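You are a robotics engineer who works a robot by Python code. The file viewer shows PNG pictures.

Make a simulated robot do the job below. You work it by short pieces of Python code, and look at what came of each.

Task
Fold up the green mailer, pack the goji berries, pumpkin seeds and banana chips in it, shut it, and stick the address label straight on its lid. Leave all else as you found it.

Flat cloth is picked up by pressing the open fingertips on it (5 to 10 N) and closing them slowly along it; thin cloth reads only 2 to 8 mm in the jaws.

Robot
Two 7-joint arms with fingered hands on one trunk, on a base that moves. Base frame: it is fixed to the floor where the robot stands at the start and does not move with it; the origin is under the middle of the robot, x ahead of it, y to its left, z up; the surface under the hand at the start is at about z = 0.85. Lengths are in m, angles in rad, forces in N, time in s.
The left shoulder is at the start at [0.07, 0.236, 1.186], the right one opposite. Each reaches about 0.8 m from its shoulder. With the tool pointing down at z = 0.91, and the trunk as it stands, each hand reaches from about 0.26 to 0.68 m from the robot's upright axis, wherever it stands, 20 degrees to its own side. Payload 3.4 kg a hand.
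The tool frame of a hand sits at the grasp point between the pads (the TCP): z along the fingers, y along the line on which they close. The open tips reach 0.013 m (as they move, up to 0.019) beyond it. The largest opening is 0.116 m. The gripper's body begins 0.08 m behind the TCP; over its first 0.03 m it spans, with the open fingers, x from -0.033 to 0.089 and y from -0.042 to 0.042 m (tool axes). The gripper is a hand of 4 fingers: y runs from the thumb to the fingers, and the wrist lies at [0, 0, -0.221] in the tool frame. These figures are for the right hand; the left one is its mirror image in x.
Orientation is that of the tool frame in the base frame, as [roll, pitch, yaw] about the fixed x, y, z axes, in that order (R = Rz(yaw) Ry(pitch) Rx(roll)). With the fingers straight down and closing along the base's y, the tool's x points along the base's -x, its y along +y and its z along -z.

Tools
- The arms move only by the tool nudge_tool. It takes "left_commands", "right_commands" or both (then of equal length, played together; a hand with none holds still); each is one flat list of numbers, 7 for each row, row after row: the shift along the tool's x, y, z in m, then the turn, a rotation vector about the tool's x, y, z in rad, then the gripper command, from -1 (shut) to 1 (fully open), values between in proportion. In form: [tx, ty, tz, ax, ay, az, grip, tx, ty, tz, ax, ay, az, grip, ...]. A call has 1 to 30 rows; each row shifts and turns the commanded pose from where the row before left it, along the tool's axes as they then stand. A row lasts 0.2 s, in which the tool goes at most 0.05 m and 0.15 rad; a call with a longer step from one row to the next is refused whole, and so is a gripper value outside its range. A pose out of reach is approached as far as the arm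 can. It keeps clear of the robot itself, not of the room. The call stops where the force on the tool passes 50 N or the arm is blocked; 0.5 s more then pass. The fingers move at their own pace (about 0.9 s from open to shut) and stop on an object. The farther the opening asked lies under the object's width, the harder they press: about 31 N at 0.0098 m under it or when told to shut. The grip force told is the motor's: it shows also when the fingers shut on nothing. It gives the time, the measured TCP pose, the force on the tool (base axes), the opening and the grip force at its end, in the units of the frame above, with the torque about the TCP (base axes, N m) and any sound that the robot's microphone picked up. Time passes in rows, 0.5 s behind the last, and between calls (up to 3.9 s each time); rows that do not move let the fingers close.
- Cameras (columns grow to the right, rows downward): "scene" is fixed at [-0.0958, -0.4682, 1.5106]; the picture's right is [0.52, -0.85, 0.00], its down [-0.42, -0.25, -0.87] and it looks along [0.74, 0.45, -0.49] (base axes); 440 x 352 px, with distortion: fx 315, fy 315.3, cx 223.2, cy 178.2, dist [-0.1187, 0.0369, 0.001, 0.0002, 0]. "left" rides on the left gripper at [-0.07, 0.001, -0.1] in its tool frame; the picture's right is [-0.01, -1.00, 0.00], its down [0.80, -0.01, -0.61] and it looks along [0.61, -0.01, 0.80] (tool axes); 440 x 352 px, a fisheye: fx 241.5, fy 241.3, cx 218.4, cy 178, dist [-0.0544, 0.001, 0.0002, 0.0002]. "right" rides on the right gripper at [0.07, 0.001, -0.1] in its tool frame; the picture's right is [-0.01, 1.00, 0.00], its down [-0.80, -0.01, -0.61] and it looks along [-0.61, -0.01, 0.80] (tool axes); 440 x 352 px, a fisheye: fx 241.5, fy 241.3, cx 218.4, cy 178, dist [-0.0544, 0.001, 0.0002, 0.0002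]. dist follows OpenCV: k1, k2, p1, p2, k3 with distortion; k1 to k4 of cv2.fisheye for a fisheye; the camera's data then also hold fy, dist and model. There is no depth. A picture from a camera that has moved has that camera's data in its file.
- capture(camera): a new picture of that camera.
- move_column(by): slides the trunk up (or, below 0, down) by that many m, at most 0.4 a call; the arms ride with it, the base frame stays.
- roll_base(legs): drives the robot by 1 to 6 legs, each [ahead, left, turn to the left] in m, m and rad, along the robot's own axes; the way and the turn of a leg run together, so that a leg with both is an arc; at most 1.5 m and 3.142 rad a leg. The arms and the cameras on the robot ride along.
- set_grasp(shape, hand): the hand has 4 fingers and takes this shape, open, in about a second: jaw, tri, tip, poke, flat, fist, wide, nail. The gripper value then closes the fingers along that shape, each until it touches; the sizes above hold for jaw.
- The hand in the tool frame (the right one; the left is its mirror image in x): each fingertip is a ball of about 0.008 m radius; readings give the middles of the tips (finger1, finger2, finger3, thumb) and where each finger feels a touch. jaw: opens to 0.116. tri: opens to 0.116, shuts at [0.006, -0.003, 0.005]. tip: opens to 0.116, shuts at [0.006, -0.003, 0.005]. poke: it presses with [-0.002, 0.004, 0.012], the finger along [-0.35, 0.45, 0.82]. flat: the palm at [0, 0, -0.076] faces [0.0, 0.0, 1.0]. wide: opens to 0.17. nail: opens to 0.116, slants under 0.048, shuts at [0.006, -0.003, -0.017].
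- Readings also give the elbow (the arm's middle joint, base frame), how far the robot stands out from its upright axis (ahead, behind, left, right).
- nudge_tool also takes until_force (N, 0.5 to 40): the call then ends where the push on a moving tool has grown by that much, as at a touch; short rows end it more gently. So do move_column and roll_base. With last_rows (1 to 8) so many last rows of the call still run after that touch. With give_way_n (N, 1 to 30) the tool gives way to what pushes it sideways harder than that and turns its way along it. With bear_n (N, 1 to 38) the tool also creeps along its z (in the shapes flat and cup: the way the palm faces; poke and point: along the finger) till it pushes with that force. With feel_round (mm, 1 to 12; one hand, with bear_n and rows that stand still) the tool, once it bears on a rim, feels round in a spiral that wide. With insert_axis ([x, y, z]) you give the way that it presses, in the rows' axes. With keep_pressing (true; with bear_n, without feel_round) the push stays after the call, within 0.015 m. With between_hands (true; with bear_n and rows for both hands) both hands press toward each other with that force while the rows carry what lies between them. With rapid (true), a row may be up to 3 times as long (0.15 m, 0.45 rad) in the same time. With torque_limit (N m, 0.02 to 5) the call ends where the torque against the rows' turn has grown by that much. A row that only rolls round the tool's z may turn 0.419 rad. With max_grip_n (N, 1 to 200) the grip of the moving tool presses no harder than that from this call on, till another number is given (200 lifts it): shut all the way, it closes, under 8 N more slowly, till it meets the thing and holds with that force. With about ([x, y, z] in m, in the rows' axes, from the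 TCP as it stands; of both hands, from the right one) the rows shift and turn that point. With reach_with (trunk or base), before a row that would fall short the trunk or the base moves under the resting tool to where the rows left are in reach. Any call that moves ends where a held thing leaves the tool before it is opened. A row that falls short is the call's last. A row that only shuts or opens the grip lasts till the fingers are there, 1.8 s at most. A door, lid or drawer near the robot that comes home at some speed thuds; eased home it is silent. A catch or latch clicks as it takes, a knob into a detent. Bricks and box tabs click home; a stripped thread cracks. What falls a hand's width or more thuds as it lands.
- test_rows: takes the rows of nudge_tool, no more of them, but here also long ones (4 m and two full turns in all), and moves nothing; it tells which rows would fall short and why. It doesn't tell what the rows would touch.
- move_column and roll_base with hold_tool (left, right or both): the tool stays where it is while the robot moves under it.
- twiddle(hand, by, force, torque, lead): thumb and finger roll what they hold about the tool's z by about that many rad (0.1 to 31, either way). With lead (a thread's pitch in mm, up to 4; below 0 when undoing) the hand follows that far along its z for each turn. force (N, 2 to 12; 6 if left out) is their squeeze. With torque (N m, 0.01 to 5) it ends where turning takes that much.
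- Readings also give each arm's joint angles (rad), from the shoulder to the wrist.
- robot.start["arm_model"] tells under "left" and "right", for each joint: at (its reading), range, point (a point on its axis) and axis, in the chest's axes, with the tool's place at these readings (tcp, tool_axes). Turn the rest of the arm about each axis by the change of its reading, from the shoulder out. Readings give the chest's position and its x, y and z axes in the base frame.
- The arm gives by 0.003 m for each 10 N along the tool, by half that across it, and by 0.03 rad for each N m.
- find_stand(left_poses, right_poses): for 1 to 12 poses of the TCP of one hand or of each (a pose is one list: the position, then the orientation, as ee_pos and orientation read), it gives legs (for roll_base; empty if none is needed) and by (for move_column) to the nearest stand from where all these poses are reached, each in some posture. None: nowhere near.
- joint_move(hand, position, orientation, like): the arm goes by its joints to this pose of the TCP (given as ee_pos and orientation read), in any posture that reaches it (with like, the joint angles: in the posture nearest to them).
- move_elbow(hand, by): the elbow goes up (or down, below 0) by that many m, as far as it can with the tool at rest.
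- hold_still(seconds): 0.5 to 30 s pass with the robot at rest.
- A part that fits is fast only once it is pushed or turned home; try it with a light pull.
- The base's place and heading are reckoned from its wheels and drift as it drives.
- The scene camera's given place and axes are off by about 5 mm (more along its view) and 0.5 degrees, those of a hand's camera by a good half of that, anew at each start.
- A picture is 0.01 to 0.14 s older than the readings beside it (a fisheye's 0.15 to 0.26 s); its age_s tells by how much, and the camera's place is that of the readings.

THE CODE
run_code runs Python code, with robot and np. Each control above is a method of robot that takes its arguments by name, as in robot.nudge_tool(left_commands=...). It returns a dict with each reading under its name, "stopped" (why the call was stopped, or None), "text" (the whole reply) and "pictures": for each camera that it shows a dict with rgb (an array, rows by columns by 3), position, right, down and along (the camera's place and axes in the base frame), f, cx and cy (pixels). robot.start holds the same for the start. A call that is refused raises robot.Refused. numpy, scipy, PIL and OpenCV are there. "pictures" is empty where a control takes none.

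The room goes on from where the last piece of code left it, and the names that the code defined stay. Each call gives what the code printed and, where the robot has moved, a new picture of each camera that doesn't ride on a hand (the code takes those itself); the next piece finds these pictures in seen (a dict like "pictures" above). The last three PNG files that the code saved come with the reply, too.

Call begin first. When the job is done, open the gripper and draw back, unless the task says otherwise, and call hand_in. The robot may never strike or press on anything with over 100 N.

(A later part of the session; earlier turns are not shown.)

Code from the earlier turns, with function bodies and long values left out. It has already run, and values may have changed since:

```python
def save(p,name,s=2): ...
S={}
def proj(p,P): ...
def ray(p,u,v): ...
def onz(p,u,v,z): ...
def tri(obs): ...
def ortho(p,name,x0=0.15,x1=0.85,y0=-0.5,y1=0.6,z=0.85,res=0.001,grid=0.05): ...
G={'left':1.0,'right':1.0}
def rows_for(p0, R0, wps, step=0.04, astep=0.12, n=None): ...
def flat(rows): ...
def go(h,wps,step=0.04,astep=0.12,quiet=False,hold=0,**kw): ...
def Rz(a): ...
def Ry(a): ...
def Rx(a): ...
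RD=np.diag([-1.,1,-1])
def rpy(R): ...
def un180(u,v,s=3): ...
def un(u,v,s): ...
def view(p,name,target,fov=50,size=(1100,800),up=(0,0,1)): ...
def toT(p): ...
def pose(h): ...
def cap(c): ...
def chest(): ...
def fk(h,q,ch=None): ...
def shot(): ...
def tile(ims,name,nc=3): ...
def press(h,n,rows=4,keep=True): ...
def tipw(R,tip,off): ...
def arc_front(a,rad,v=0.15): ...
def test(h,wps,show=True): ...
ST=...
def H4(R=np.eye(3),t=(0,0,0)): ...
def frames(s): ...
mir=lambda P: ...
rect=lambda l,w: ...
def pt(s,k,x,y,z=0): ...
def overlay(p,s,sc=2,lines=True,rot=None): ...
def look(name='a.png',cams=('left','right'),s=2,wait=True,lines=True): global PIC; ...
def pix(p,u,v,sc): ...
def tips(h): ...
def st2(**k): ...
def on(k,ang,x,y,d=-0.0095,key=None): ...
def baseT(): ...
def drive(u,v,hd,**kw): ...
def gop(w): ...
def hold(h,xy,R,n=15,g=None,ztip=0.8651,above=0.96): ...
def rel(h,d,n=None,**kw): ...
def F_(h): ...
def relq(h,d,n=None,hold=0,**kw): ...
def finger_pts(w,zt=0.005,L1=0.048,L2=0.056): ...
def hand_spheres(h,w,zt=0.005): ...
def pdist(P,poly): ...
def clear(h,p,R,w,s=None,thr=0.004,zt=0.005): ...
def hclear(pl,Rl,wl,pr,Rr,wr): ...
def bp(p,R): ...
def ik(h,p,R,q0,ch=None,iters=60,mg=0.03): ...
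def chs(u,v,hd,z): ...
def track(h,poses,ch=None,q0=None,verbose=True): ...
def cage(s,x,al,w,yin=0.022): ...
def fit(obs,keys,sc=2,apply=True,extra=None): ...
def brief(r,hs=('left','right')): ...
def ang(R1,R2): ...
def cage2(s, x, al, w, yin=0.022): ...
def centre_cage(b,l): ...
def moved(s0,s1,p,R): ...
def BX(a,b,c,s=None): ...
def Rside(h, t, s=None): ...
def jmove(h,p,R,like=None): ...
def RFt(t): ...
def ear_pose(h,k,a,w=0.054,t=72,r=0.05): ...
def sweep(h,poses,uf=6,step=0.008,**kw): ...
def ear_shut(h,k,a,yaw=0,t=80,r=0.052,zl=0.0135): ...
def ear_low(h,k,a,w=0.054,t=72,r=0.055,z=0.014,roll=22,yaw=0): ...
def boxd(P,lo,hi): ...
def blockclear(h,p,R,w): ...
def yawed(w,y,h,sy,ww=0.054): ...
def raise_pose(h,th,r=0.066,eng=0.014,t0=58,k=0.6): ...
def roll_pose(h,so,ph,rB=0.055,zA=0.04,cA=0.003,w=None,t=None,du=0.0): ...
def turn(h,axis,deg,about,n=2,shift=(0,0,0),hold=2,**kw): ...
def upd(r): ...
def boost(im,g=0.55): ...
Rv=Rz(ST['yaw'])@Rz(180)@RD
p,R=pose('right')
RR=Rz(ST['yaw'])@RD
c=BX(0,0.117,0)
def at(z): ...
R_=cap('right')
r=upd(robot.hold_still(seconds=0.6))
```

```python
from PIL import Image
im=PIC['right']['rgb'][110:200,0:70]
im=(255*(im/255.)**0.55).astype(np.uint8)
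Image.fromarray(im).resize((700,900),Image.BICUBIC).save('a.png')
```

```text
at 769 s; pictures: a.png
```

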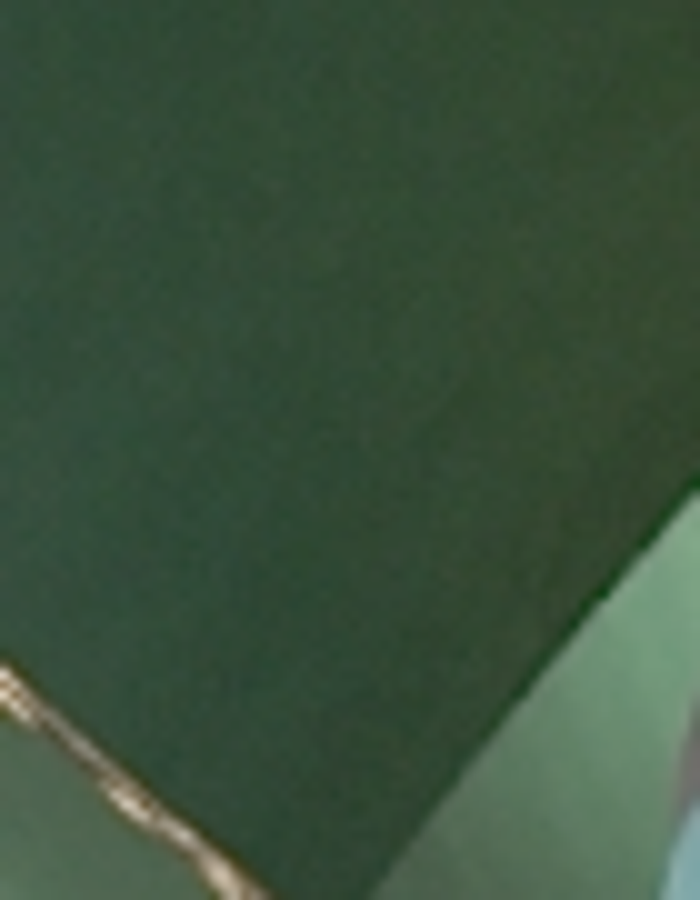

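```python
boost(view(PIC['right'],None,BX(0.04,0.114,0.01),fov=30,size=(900,700))).save('a.png')
```

```text
at 769 s; pictures: a.png
```

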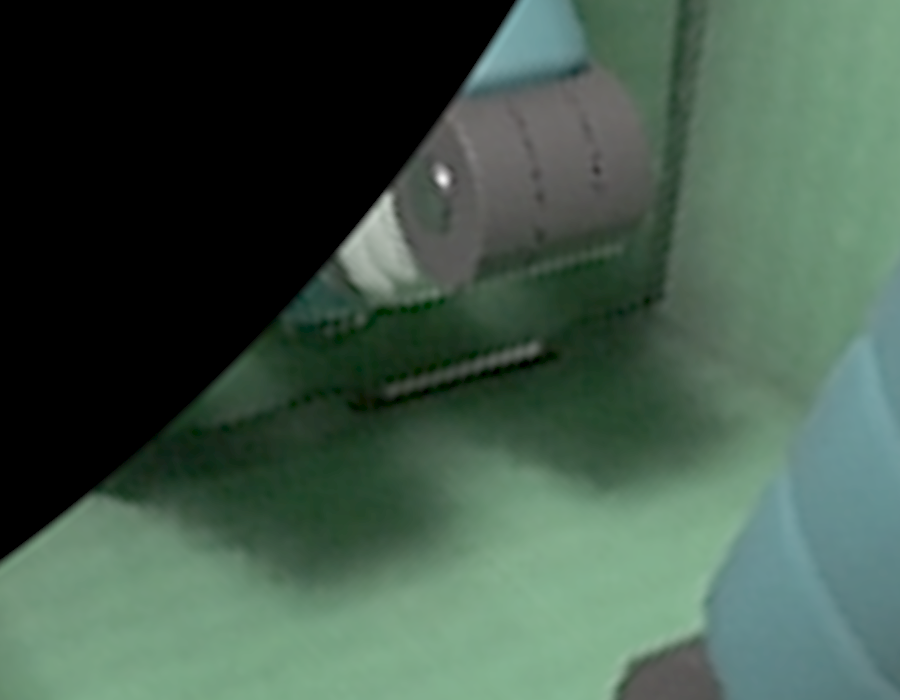

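```python
for i in range(3):
    r=relq('left',[0,0.002,0],n=1,hold=3); brief(r,('left',))
    if F_('left')[1]<3: break
```

```text
t=769.9 stop=None
  left pT=[0.4112 0.1393 0.8565] z=[ 0.   -0.01 -1.  ] y=[-0.02 -1.    0.01] F=[-3.  10.6 24.5] op=0.0066 gf=15.3 elb=[0.26 0.4  1.13]
  | left_touch: [[-0.0188, 0.011, -0.0227], [0.0189, 0.01, -0.0219], [0.02, 0.0016, -0.0219], [-0.019, -0.0001, -0.021]]
t=770.8 stop=None
  left pT=[0.4099 0.1411 0.8568] z=[ 0.   -0.01 -1.  ] y=[-0.02 -1.    0.01] F=[ 0.1  4.9 22.3] op=0.0067 gf=14.9 elb=[0.26 0.4  1.13]
  | left_touch: [[-0.0186, 0.011, -0.0223], [0.0195, 0.011, -0.0217], [0.019, 0.0016, -0.0217], [-0.0188, 0.0015, -0.0204]]
t=771.7 stop=None
  left pT=[0.4099 0.1415 0.8568] z=[ 0. -0. -1.] y=[-0.02 -1.    0.  ] F=[ 0.4  2.  21.5] op=0.0061 gf=15.1 elb=[0.25 0.4  1.13]
  | left_touch: [[-0.0189, 0.0108, -0.0227], [0.0184, 0.0106, -0.0218], [0.0188, 0.002, -0.0222], [-0.0197, 0.0018, -0.0204]]
at 772 s; pictures: scene
```

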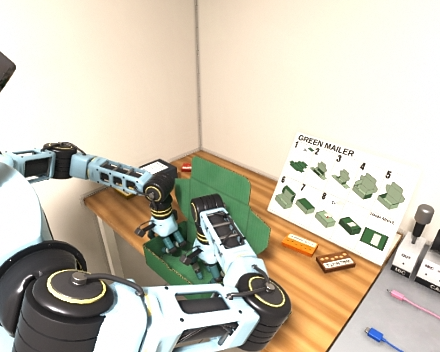

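```python
r=upd(robot.nudge_tool(left_commands=[0,0,0,0,0,0,-1]*5,max_grip_n=8)); brief(r,('left',))
r=upd(robot.nudge_tool(left_commands=[0,0,0,0,0,0,-1]*10,bear_n=30)); brief(r,('left',)); print(S['left_torque'],S['left_fingertips'])
look(cams=('left',),lines=False); p=cap('right')
boost(view(p,None,BX(0.04,0.114,0.01),fov=30,size=(900,700))).save('b.png')
```

```text
t=773.1 stop=None
  left pT=[0.4098 0.1406 0.8531] z=[-0. -0. -1.] y=[-0.01 -1.    0.  ] F=[ 0.8  2.6 12.3] op=0.0056 gf=8.0 elb=[0.25 0.4  1.13]
  | left_touch: [[-0.0191, 0.0119, -0.0197], [0.0185, 0.0113, -0.0201], [0.0192, 0.003, -0.0207], [-0.0199, 0.0023, -0.0194]]
t=775.3 stop=None
  left pT=[0.41   0.1403 0.8454] z=[ 0.01 -0.01 -1.  ] y=[-0.01 -1.    0.01] F=[ 0.7  2.7 29.1] op=0.0055 gf=7.9 elb=[0.25 0.4  1.13]
  | left_touch: [[-0.0194, 0.0124, -0.0214], [0.0183, 0.0114, -0.0203], [0.0189, 0.0031, -0.021], [-0.0178, 0.0029, -0.0203]]
[-0.39, 0.06, 0.0] [[-0.0193, 0.0176, -0.0203], [0.0189, 0.0183, -0.0197], [0.0192, -0.0033, -0.0211], [-0.0188, -0.0027, -0.0191]]
at 776 s; pictures: scene, a.png, b.png
```

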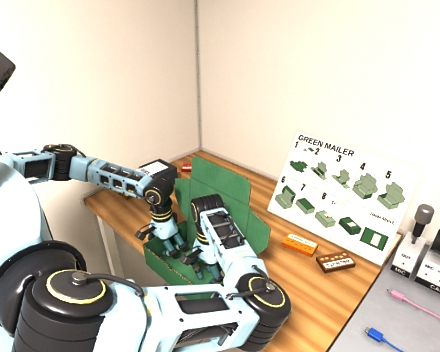

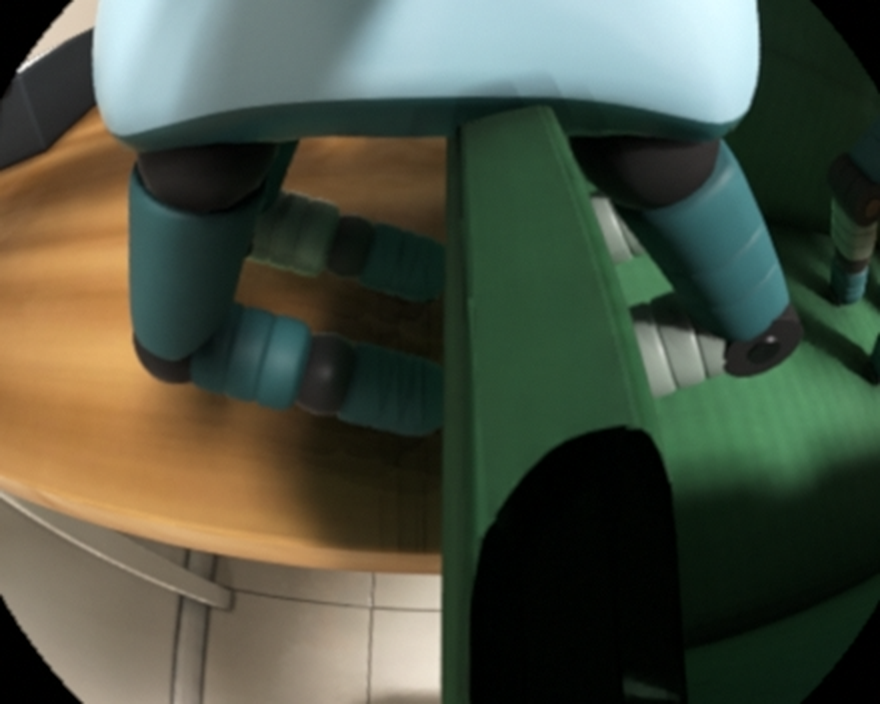

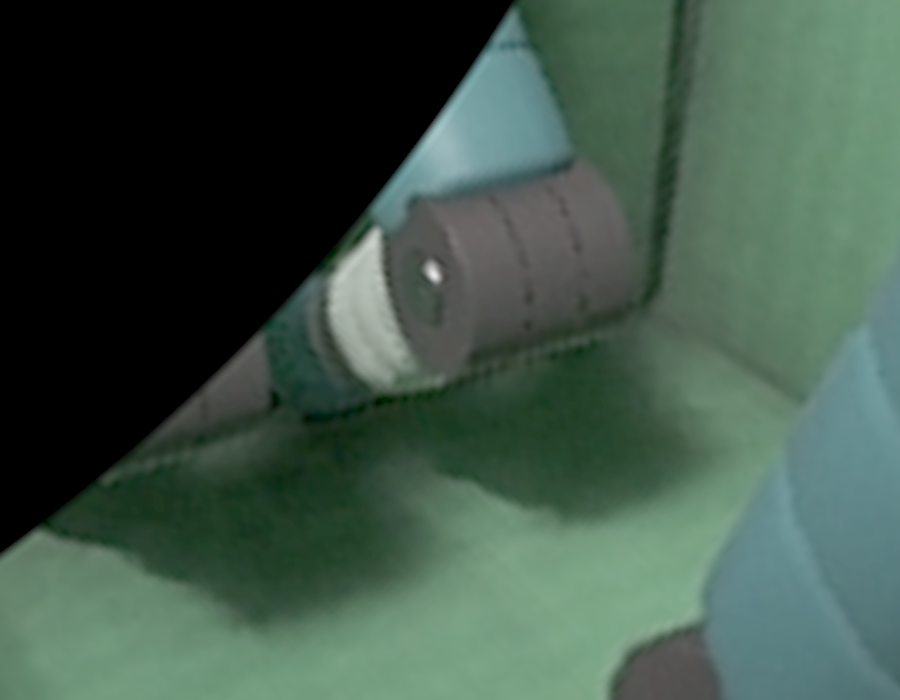

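```python
r=upd(robot.nudge_tool(left_commands=[0,0,0,0,0,0,-1]*10,bear_n=37,max_grip_n=30)); brief(r,('left',)); print(S['left_torque'],S['left_fingertips'])
look(cams=('left',),lines=False); p=cap('right')
boost(view(p,None,BX(0.04,0.114,0.01),fov=30,size=(900,700))).save('b.png')
```

```text
t=778.0 stop=None
  left pT=[0.4108 0.1403 0.8437] z=[ 0.   -0.02 -1.  ] y=[-0.01 -1.    0.02] F=[ 0.5  6.3 35.6] op=0.0050 gf=29.9 elb=[0.25 0.4  1.13]
  | left_touch: [[-0.0192, 0.0118, -0.02], [0.019, 0.0121, -0.0208], [0.0191, 0.0027, -0.0212], [-0.0176, 0.0025, -0.021]]
[-0.73, 0.28, -0.02] [[-0.019, 0.0169, -0.0215], [0.0195, 0.0154, -0.0211], [0.0188, -0.0031, -0.0219], [-0.0198, -0.0023, -0.0217]]
at 779 s; pictures: scene, a.png, b.png
```

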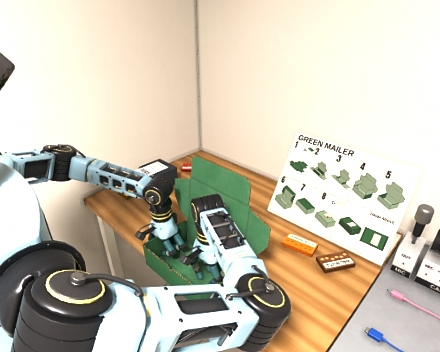

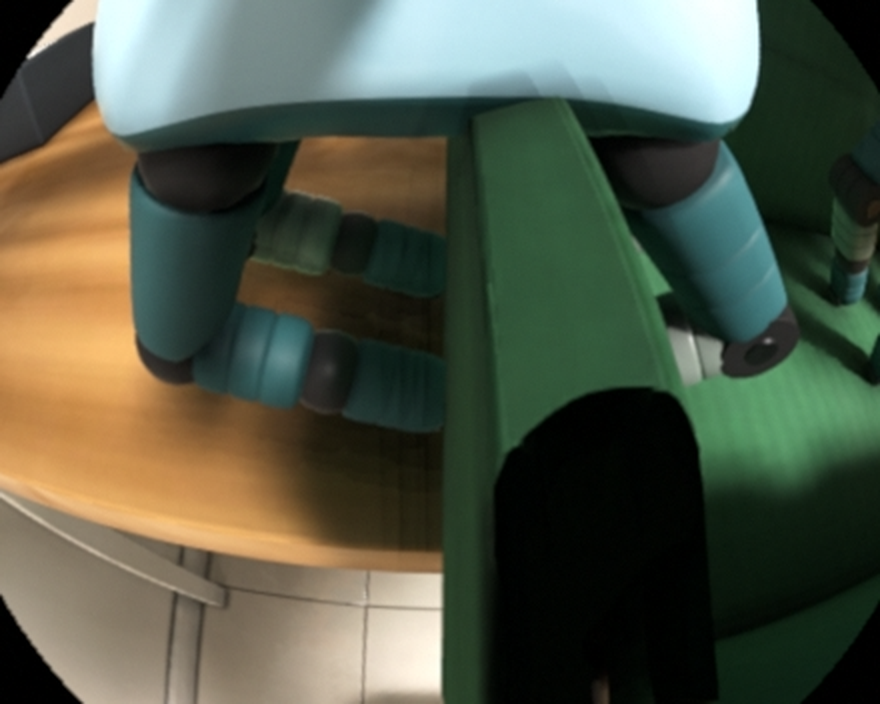

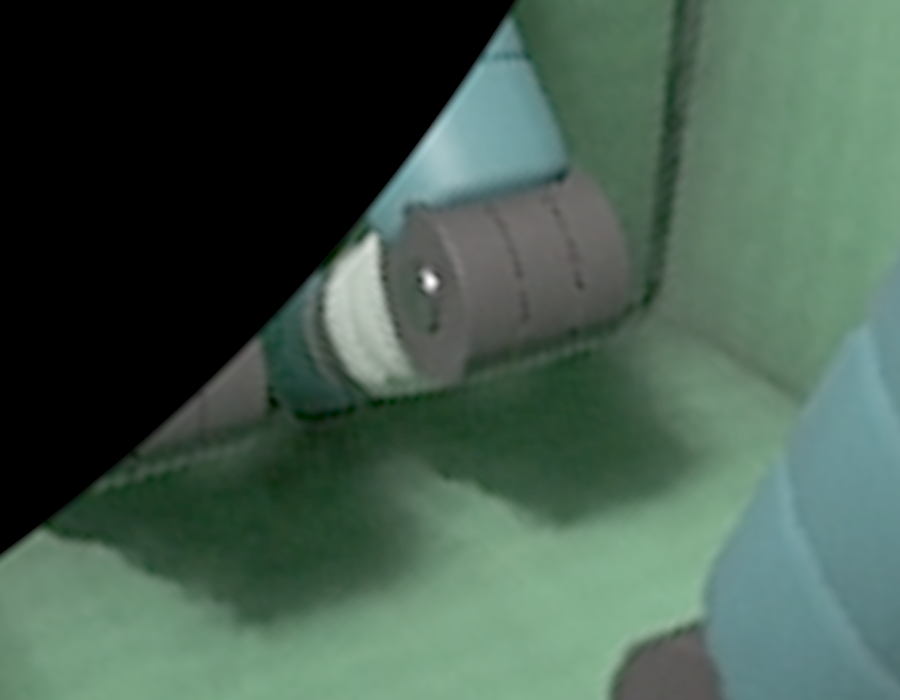

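```python
for gn in (10,5,3,1.5):
    r=upd(robot.nudge_tool(left_commands=[0,0,0,0,0,0,-1]*6,bear_n=37,max_grip_n=gn)); brief(r,('left',)); print(S['left_torque'])
look(cams=('left',),lines=False); p=cap('right')
boost(view(p,None,BX(0.04,0.114,0.01),fov=30,size=(900,700))).save('b.png')
```

```text
t=780.1 stop=None
  left pT=[0.4109 0.1405 0.8432] z=[ 0.   -0.02 -1.  ] y=[-0.02 -1.    0.02] F=[-1.6  8.  35.5] op=0.0057 gf=10.2 elb=[0.25 0.4  1.13]
  | left_touch: [[-0.0191, 0.0121, -0.0212], [0.0188, 0.0114, -0.0214], [0.0192, 0.0028, -0.0221], [-0.0187, 0.0031, -0.0206]]
[-0.75, 0.31, -0.13]
t=781.9 stop=None
  left pT=[0.4104 0.1419 0.8418] z=[ 0.01 -0.04 -1.  ] y=[-0.01 -1.    0.04] F=[-1.9  8.  35.3] op=0.0056 gf=4.4 elb=[0.25 0.4  1.13]
  | left_touch: [[-0.0197, 0.0154, -0.0163], [0.017, 0.0153, -0.0153], [0.0188, 0.0029, -0.0197], [-0.0186, 0.0034, -0.0188]]
[-1.23, 0.23, -0.07]
t=783.3 stop=None
  left pT=[0.4114 0.1424 0.8405] z=[ 0.01 -0.04 -1.  ] y=[-0.01 -1.    0.04] F=[-1.7  8.5 36.4] op=0.0065 gf=2.9 elb=[0.25 0.4  1.13]
  | left_touch: [[-0.0195, 0.0145, -0.0144], [0.0173, 0.015, -0.0148], -, -]
[-1.35, 0.3, -0.02]
t=784.7 stop=None
  left pT=[0.4115 0.1426 0.8404] z=[ 0.01 -0.04 -1.  ] y=[-0.01 -1.    0.04] F=[-0.2  7.5 36. ] op=0.0065 gf=1.1 elb=[0.25 0.4  1.12]
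  | left_touch: [[-0.0202, 0.0161, -0.0146], [0.0173, 0.0155, -0.0148], -, [-0.0205, -0.0009, -0.01]]
[-1.29, 0.29, 0.03]
at 785 s; pictures: scene, a.png, b.png
```

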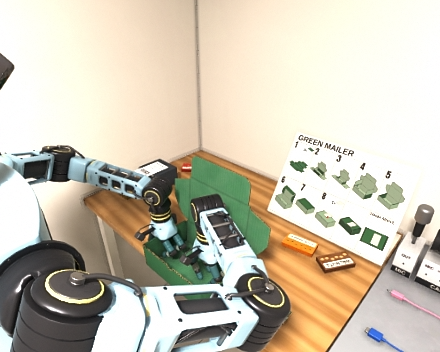

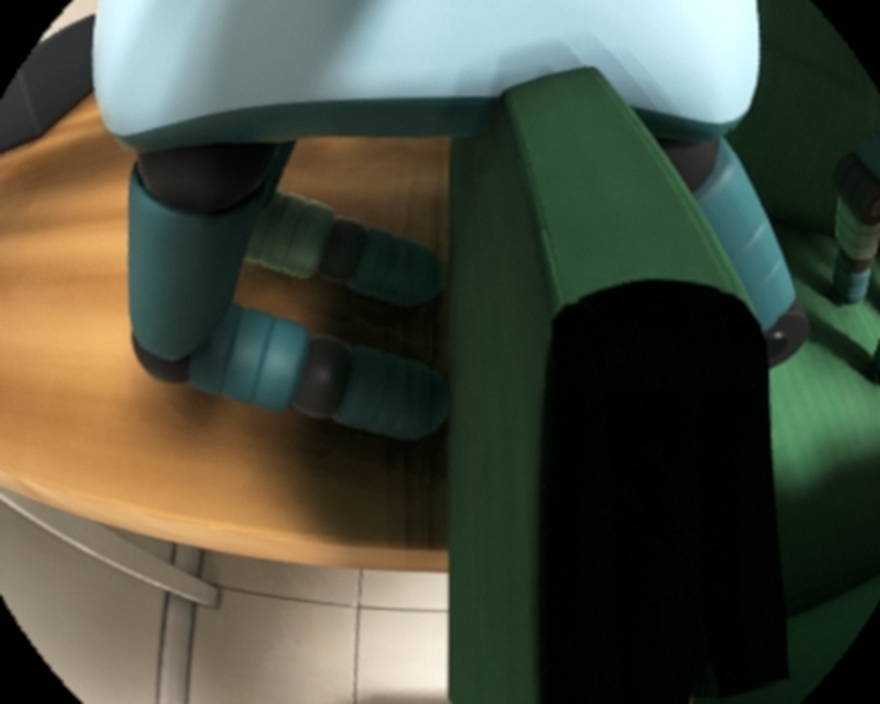

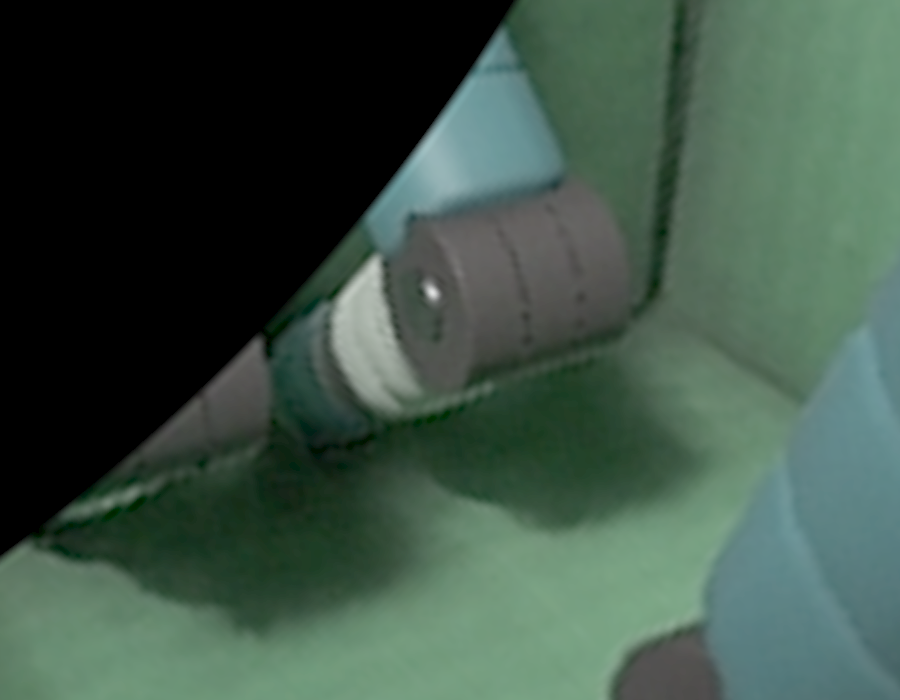

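```python
Rv=Rz(ST['yaw'])@Rz(180)@RD
r=relq('left',[0,0,0.012],n=3,hold=2,max_grip_n=3); brief(r,('left',))
r=go('left',([0.410,0.1405,0.872],Rv,-1),step=0.005,hold=2)
r=upd(robot.nudge_tool(left_commands=[0,0,0,0,0,0,-1]*5,max_grip_n=20)); brief(r)
look(cams=('left',),lines=False); p=cap('right')
boost(view(p,None,BX(0.04,0.114,0.01),fov=30,size=(900,700))).save('b.png')
```

```text
t=786.6 stop=stopped in row 5 (left hand): the held thing left the tool; the commanded p
  left pT=[0.4116 0.1435 0.8435] z=[ 0.   -0.04 -1.  ] y=[-0.01 -1.    0.04] F=[-2.1  0.2  1.7] op=0.0058 gf=3.0 elb=[0.25 0.4  1.12]
  | left_touch: [[-0.0197, 0.0147, -0.0165], [0.0196, 0.0142, -0.019], -, -]
t=788.4 stop=None
  left pT=[0.4097 0.1411 0.8699] z=[ 0.    0.01 -1.  ] y=[-0.01 -1.   -0.01] F=[ 0.5  4.3 -2.4] op=0.0028 gf=2.9 elb=[0.25 0.39 1.14]
  | left_touch: [[-0.019, 0.0125, -0.0182], [0.0181, 0.0107, -0.0181], [0.0192, 0.0017, -0.0179], [-0.0189, 0.0019, -0.0174]]
t=789.5 stop=None
  left pT=[0.4085 0.1401 0.8681] z=[ 0.    0.01 -1.  ] y=[-0.01 -1.   -0.01] F=[ 0.4  4.9 -4.3] op=0.0015 gf=19.8 elb=[0.25 0.39 1.14]
  right pT=[ 0.4206 -0.0366  0.866 ] z=[-0. -0. -1.] y=[ 0.  1. -0.] F=[-1.4 -3.  20.4] op=0.0301 gf=0.6 elb=[ 0.27 -0.3   1.09]
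  | left_touch: [[-0.0196, 0.0118, -0.0195], [0.0186, 0.0109, -0.0195], [0.0192, 0.0023, -0.0193], [-0.019, 0.0019, -0.018]]
  | right_touch: [[0.0189, 0.0197, 0.012], [-0.0185, 0.0207, 0.0117], [-0.0183, -0.0212, 0.0128], [0.0189, -0.022, 0.0126]]
at 790 s; pictures: scene, a.png, b.png
```

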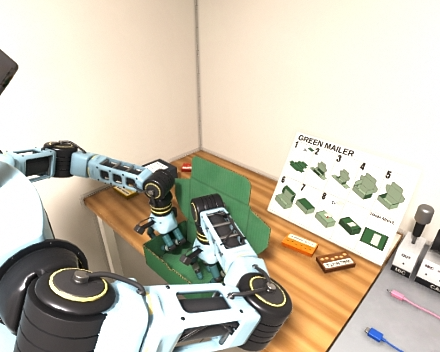

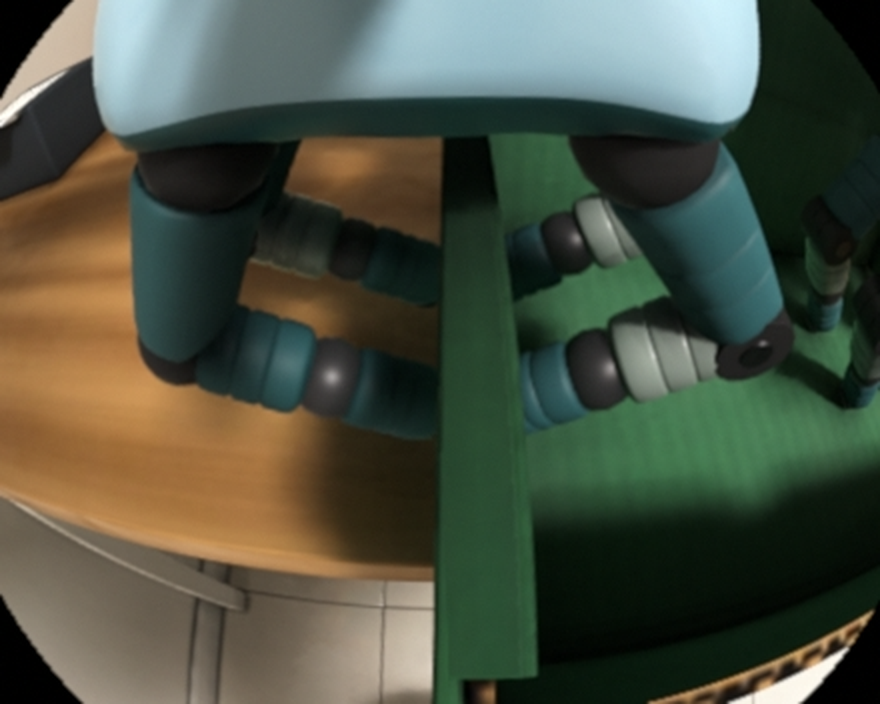

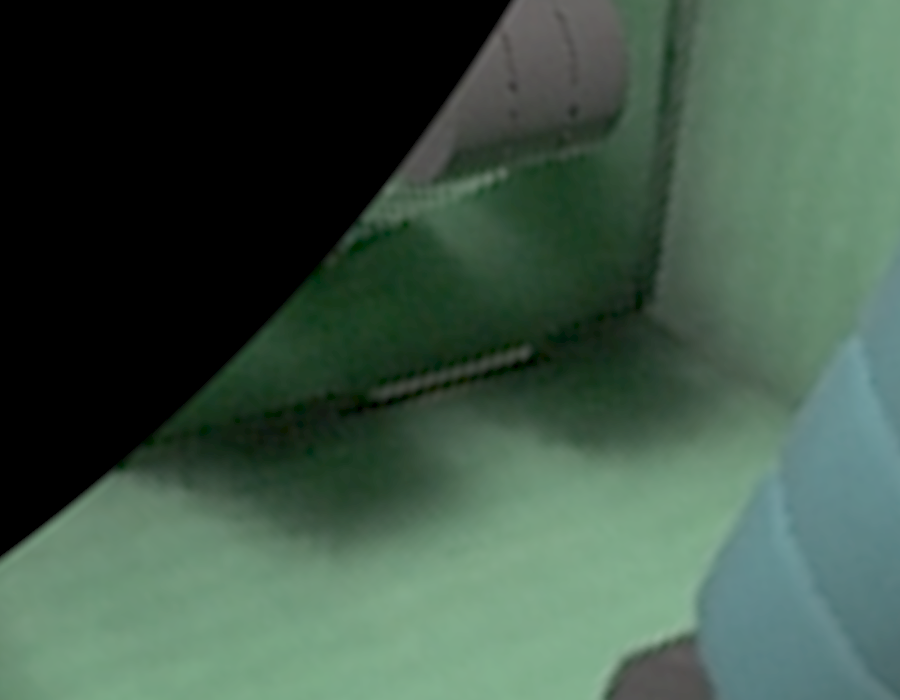

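```python
r=relq('left',[0,0.001,-0.004],n=2,hold=3); brief(r,('left',))
r=go('right',([0.415,-0.0366,0.90],RD),step=0.01)
R1=Rx(25)@Rz(90)@RD
print(R1.round(2))
W=[(BX(0,-0.02,0.11),RD),(BX(-0.005,-0.02,0.10),Rz(90)@RD),(BX(-0.005,0.03,0.03),R1)]
test('right',W)
```

```text
t=791.1 stop=None
  left pT=[0.4086 0.1414 0.8675] z=[ 0.    0.01 -1.  ] y=[-0.01 -1.   -0.01] F=[-0.   3.6  3.2] op=0.0018 gf=20.1 elb=[0.25 0.39 1.14]
  | left_touch: [[-0.0191, 0.0113, -0.0203], [0.0191, 0.0111, -0.0199], [0.0191, 0.002, -0.0197], [-0.0191, 0.0024, -0.0184]]
t=792.6 stop=None
  right pT=[ 0.4149 -0.0379  0.8906] z=[-0.    0.01 -1.  ] y=[0.   1.   0.01] F=[0.1 0.2 0.2] op=0.0301 gf=0.1 elb=[ 0.26 -0.31  1.1 ]
[[-0.   -1.    0.  ]
 [-0.91  0.    0.42]
 [-0.42  0.   -0.91]]
every row is in reach
at 793 s; pictures: scene
```

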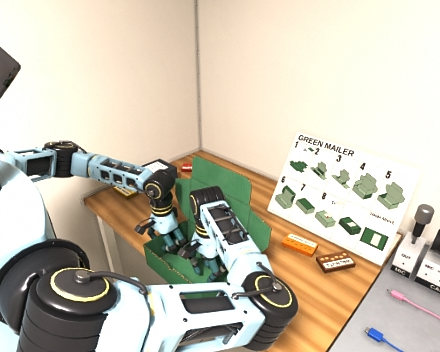

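```python
r=go('right',(BX(-0.005,-0.005,0.035),RD),step=0.01)
upd(robot.hold_still(seconds=0.6)); pA=cap('right')
ims=[boost(view(pA,None,BX(a,0.114,0.006),fov=26,size=(700,400))) for a in(-0.04,0.04)]
r=go('right',[(BX(-0.005,-0.02,0.06),RD),(BX(-0.005,-0.02,0.06),Rz(90)@RD),(BX(-0.005,0.03,0.03),R1)],step=0.015,until_force=None) if False else go('right',[(BX(-0.005,-0.02,0.06),RD),(BX(-0.005,-0.02,0.06),Rz(90)@RD),(BX(-0.005,0.03,0.03),R1,gop(0.03))],step=0.015)
upd(robot.hold_still(seconds=0.6)); pB=cap('right')
ims+=[boost(view(pB,None,BX(a,0.114,0.006),fov=20,size=(700,400))) for a in(-0.04,0.04)]
tile(ims,'a.png',2); overlay(pB,ST,2,False).save('b.png')
print(pA['position']-BX(0,0,0),pB['position']-BX(0,0,0))
```

```text
t=794.3 stop=None
  right pT=[0.4033 0.0136 0.8853] z=[ 0. -0. -1.] y=[ 0.  1. -0.] F=[-0.2 -0.2 -0.1] op=0.0301 gf=0.0 elb=[ 0.27 -0.27  1.1 ]
t=799.6 stop=None
  right pT=[0.405  0.0459 0.8811] z=[-0.    0.42 -0.91] y=[-1.  0.  0.] F=[0.3 0.3 0.5] op=0.0301 gf=0.0 elb=[ 0.25 -0.31  1.09]
[-0.0743 -0.0018  0.1334] [-0.0033 -0.0753  0.0907]
at 800 s; pictures: scene, a.png, b.png
```

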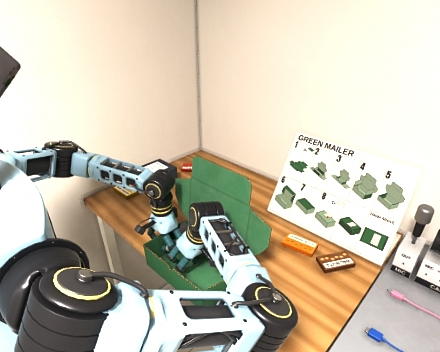

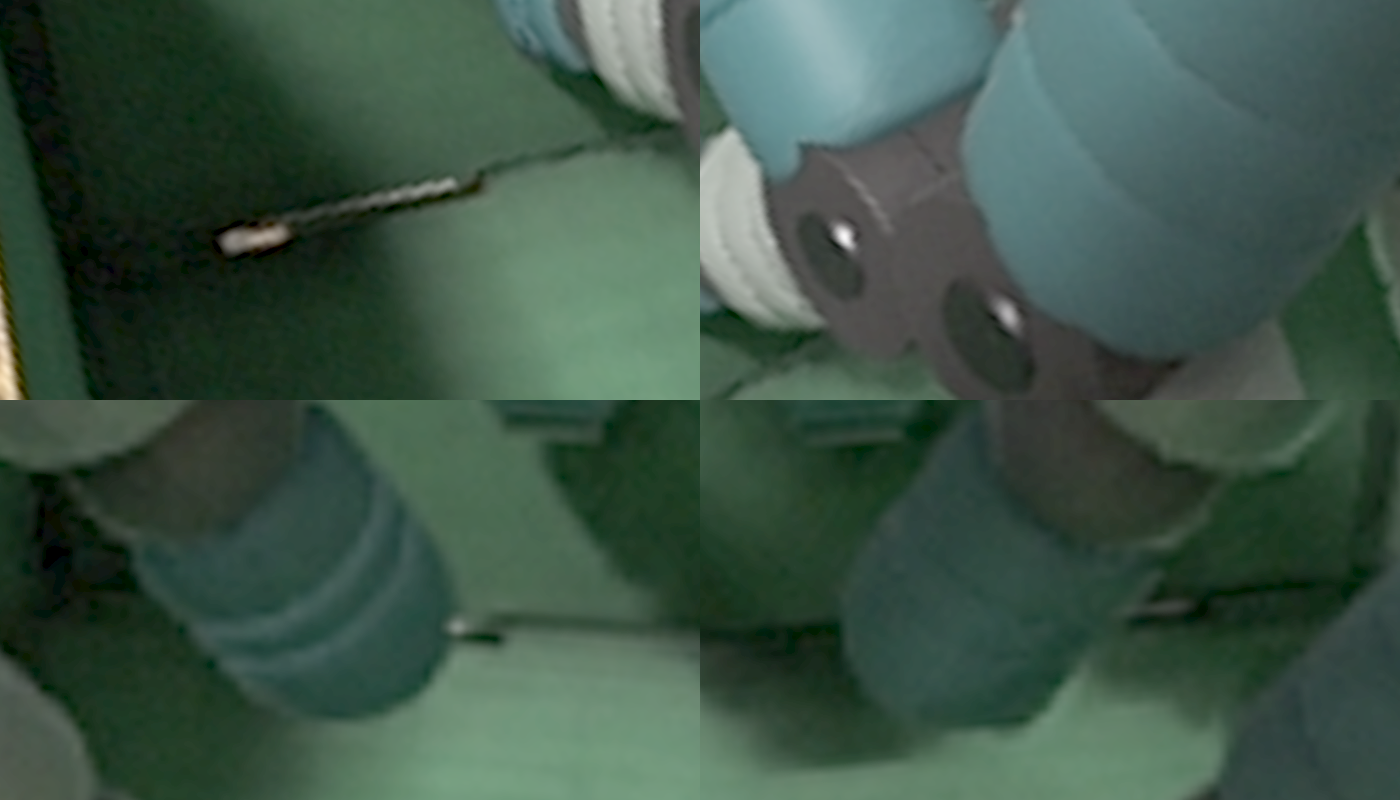

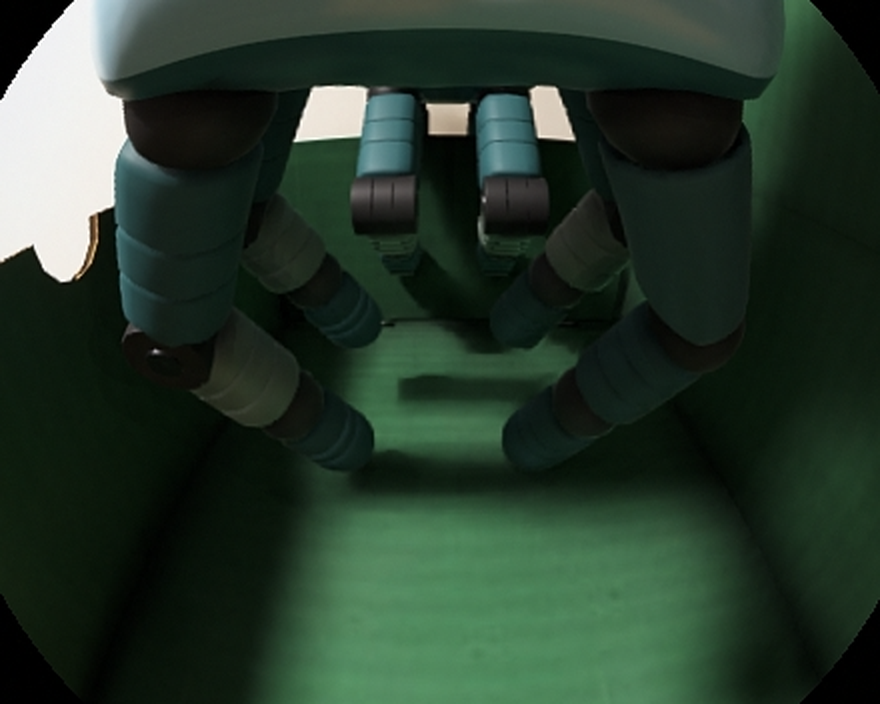

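```python
r=go('right',(BX(-0.005,0.025,0.035),R1,-1),step=0.01,hold=3,quiet=True)
def foot(p): return boost(view(p,None,BX(0.0,0.114,0.012),fov=44,size=(1300,330)))
upd(robot.hold_still(seconds=0.6)); ims=[foot(cap('right'))]
for w in (0.014,0.022):
    G['left']=gop(w); r=relq('left',[0,0,0],n=1,hold=4); brief(r,('left',))
    ims.append(foot(cap('right')))
tile(ims,'a.png',1)
```

```text
t=804.8 stop=None
  left pT=[0.4097 0.1399 0.8656] z=[ 0.    0.01 -1.  ] y=[-0.01 -1.   -0.01] F=[ 0.7 -0.5  0.2] op=0.0201 gf=0.0 elb=[0.25 0.4  1.14]
t=806.5 stop=None
  left pT=[0.4094 0.1402 0.866 ] z=[ 0.    0.01 -1.  ] y=[-0.01 -1.   -0.01] F=[-0.  -0.4  0.3] op=0.0282 gf=0.1 elb=[0.25 0.4  1.14]
at 807 s; pictures: scene, a.png
```

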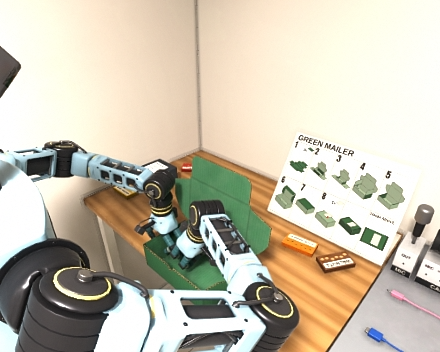

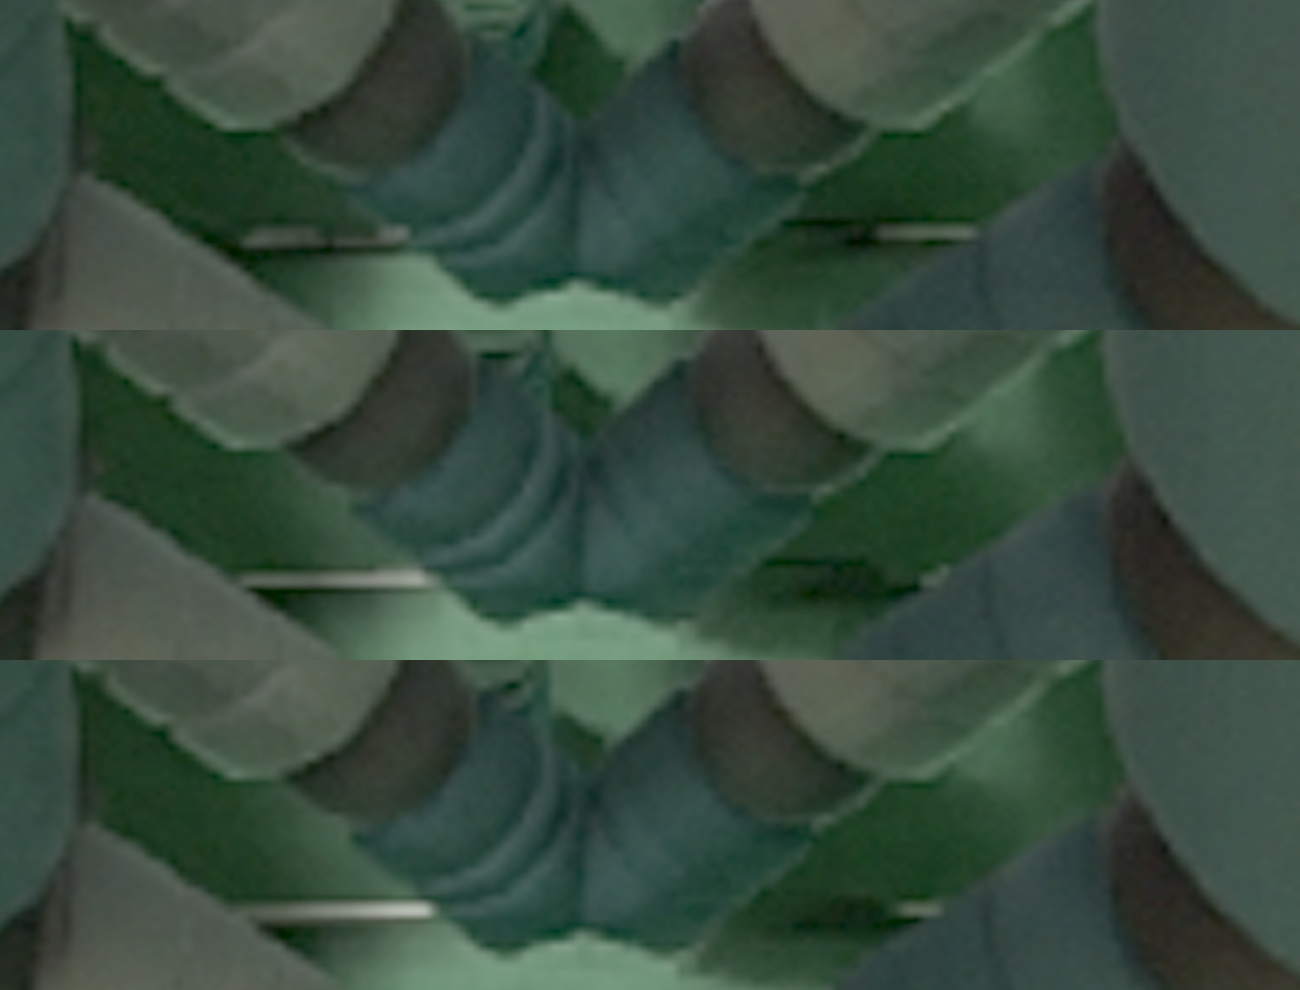

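```python
G['left']=gop(0.06); r=relq('left',[0,0,0],n=1,hold=4); brief(r,('left',))
look(cams=('left','right'),lines=False)
```

```text
t=810.3 stop=None
  left pT=[0.4094 0.1402 0.8659] z=[ 0.    0.01 -1.  ] y=[-0.01 -1.   -0.01] F=[-0.3 -0.2 -0.1] op=0.0597 gf=0.0 elb=[0.25 0.4  1.14]
at 811 s; pictures: scene, a.png, b.png
```

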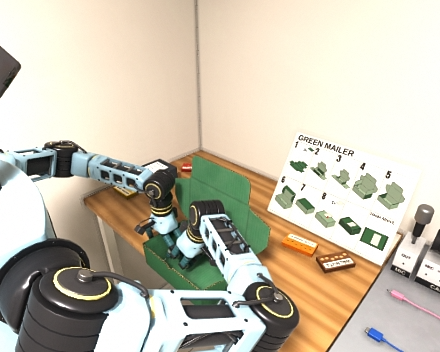

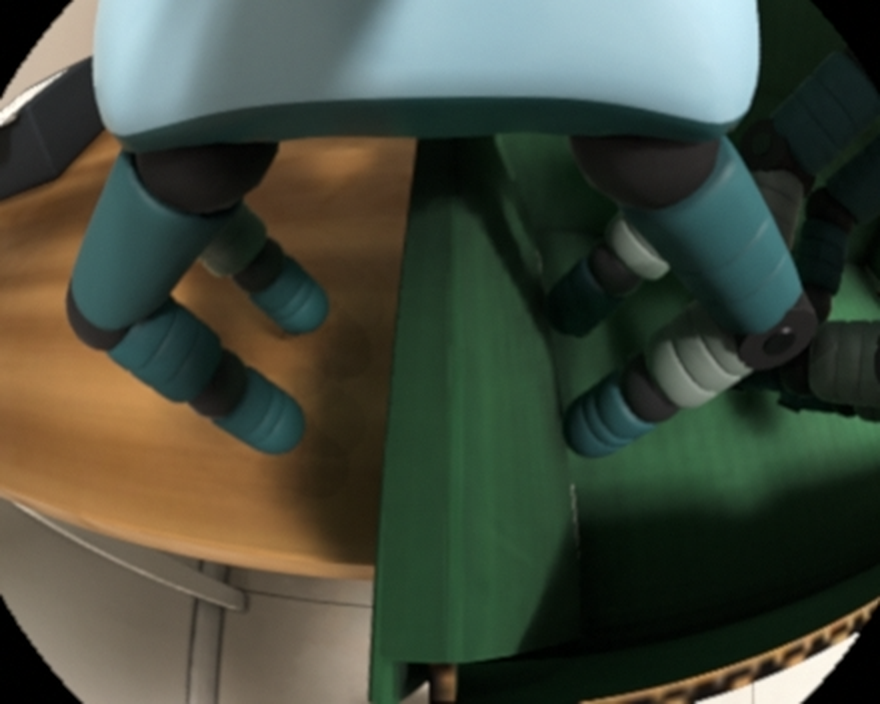

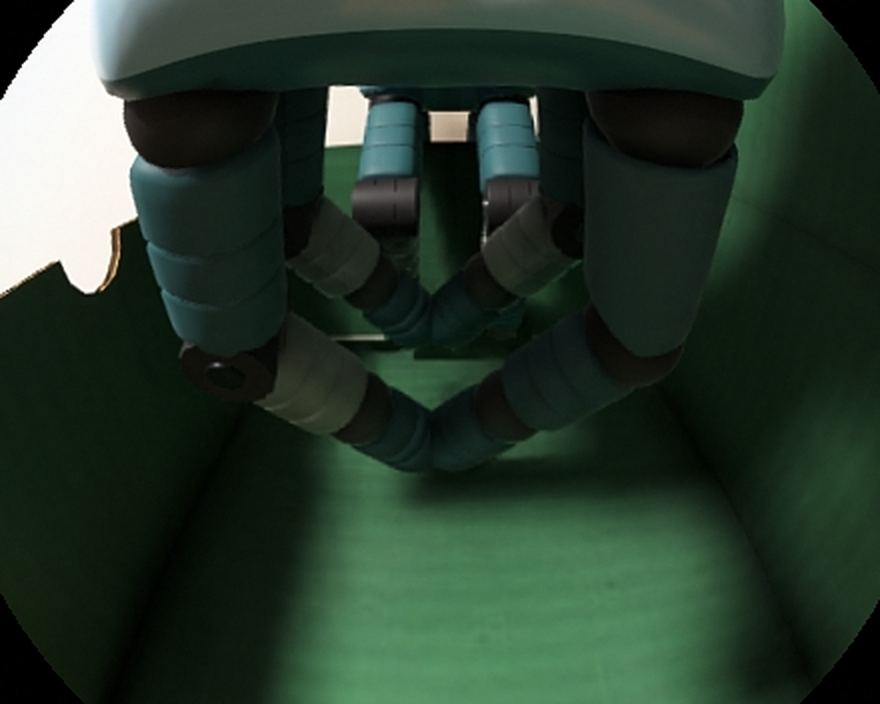

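```python
r=go('right',(BX(-0.005,0.0,0.04),Rx(40)@Rz(90)@RD,-1),step=0.01,quiet=True)
r=go('left',([0.4094,0.1402,0.965],Rv),step=0.02,max_grip_n=200,quiet=True)
upd(robot.set_grasp(shape='jaw',hand='left')); G['left']=1
r=go('left',([0.4094,0.1442,0.955],Rv,-1),step=0.02,hold=5); brief(r,('right',))
look(cams=('left','right'),lines=False)
print(S['left_fingertips'])
```

```text
t=817.1 stop=None
  left pT=[0.4079 0.1438 0.9538] z=[-0.    0.01 -1.  ] y=[-0.   -1.   -0.01] F=[ 0.   0.3 -0.4] op=0.0700 gf=0.0 elb=[0.25 0.41 1.17]
t=817.1 stop=None
  right pT=[0.4029 0.0172 0.8888] z=[ 0.    0.64 -0.77] y=[-1. -0. -0.] F=[-0.4 -1.1  0.7] op=0.0000 gf=31.0 elb=[ 0.21 -0.36  1.08]
[[-0.0193, 0.0409, 0.005], [0.019, 0.0364, 0.0049], [0.0186, -0.0404, 0.0057], [-0.0192, -0.03, 0.0053]]
at 818 s; pictures: scene, a.png, b.png
```

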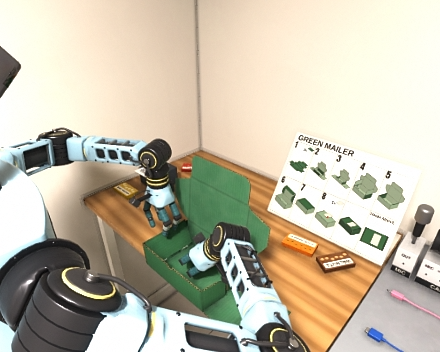

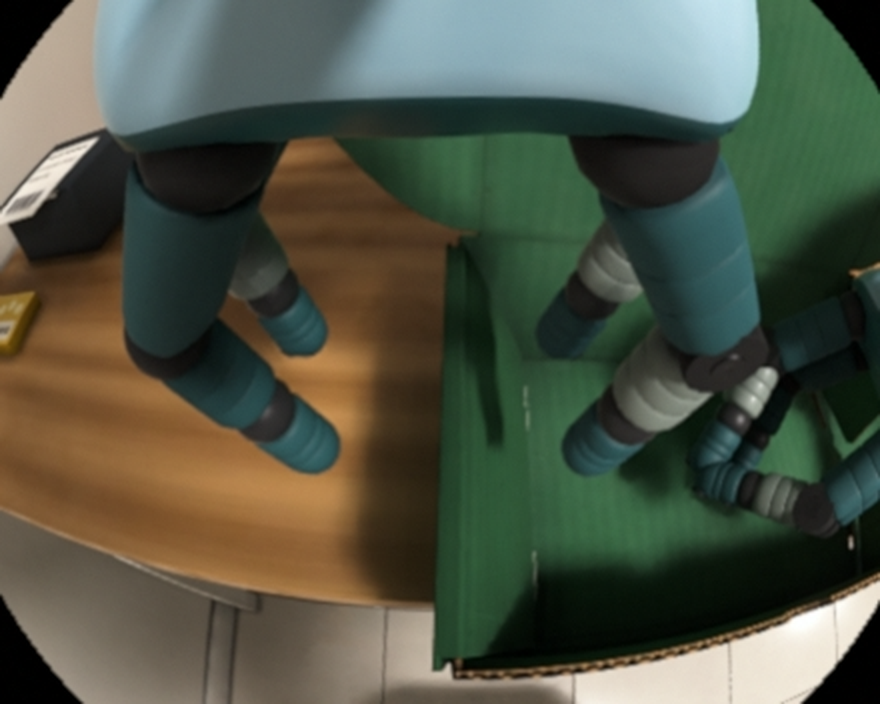

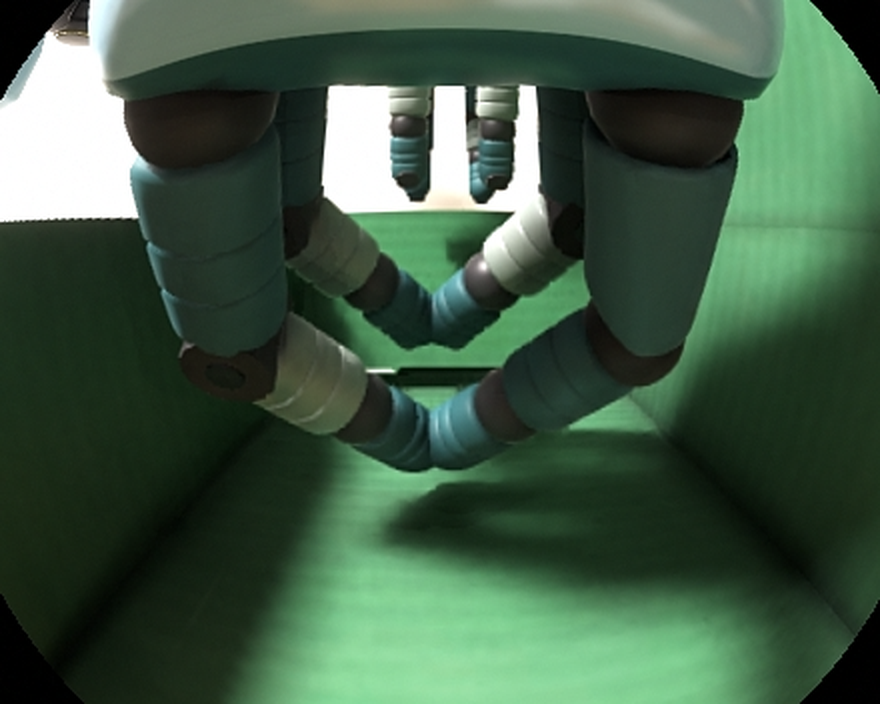

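```python
r=upd(robot.nudge_tool(left_commands=[0,0,0,0,0,0,-1]*4,max_grip_n=200)); brief(r,('left',)); print(S['left_fingertips'])
look(cams=('left',),lines=False)
p=PIC['left']
im=ortho(p,None,0.32,0.50,0.08,0.18,z=0.93,res=0.0002,grid=0.01); boost(im,0.7).save('b.png')
```

```text
t=820.8 stop=None
  left pT=[0.4079 0.1438 0.9538] z=[-0.    0.01 -1.  ] y=[-0.   -1.   -0.01] F=[-0.3 -0.6  0.3] op=0.0000 gf=31.1 elb=[0.25 0.41 1.17]
[[-0.0196, 0.0066, 0.0046], [0.0185, 0.0023, 0.0038], [0.0191, -0.0063, 0.0038], [-0.0192, -0.0015, 0.0021]]
at 821 s; pictures: scene, a.png, b.png
```

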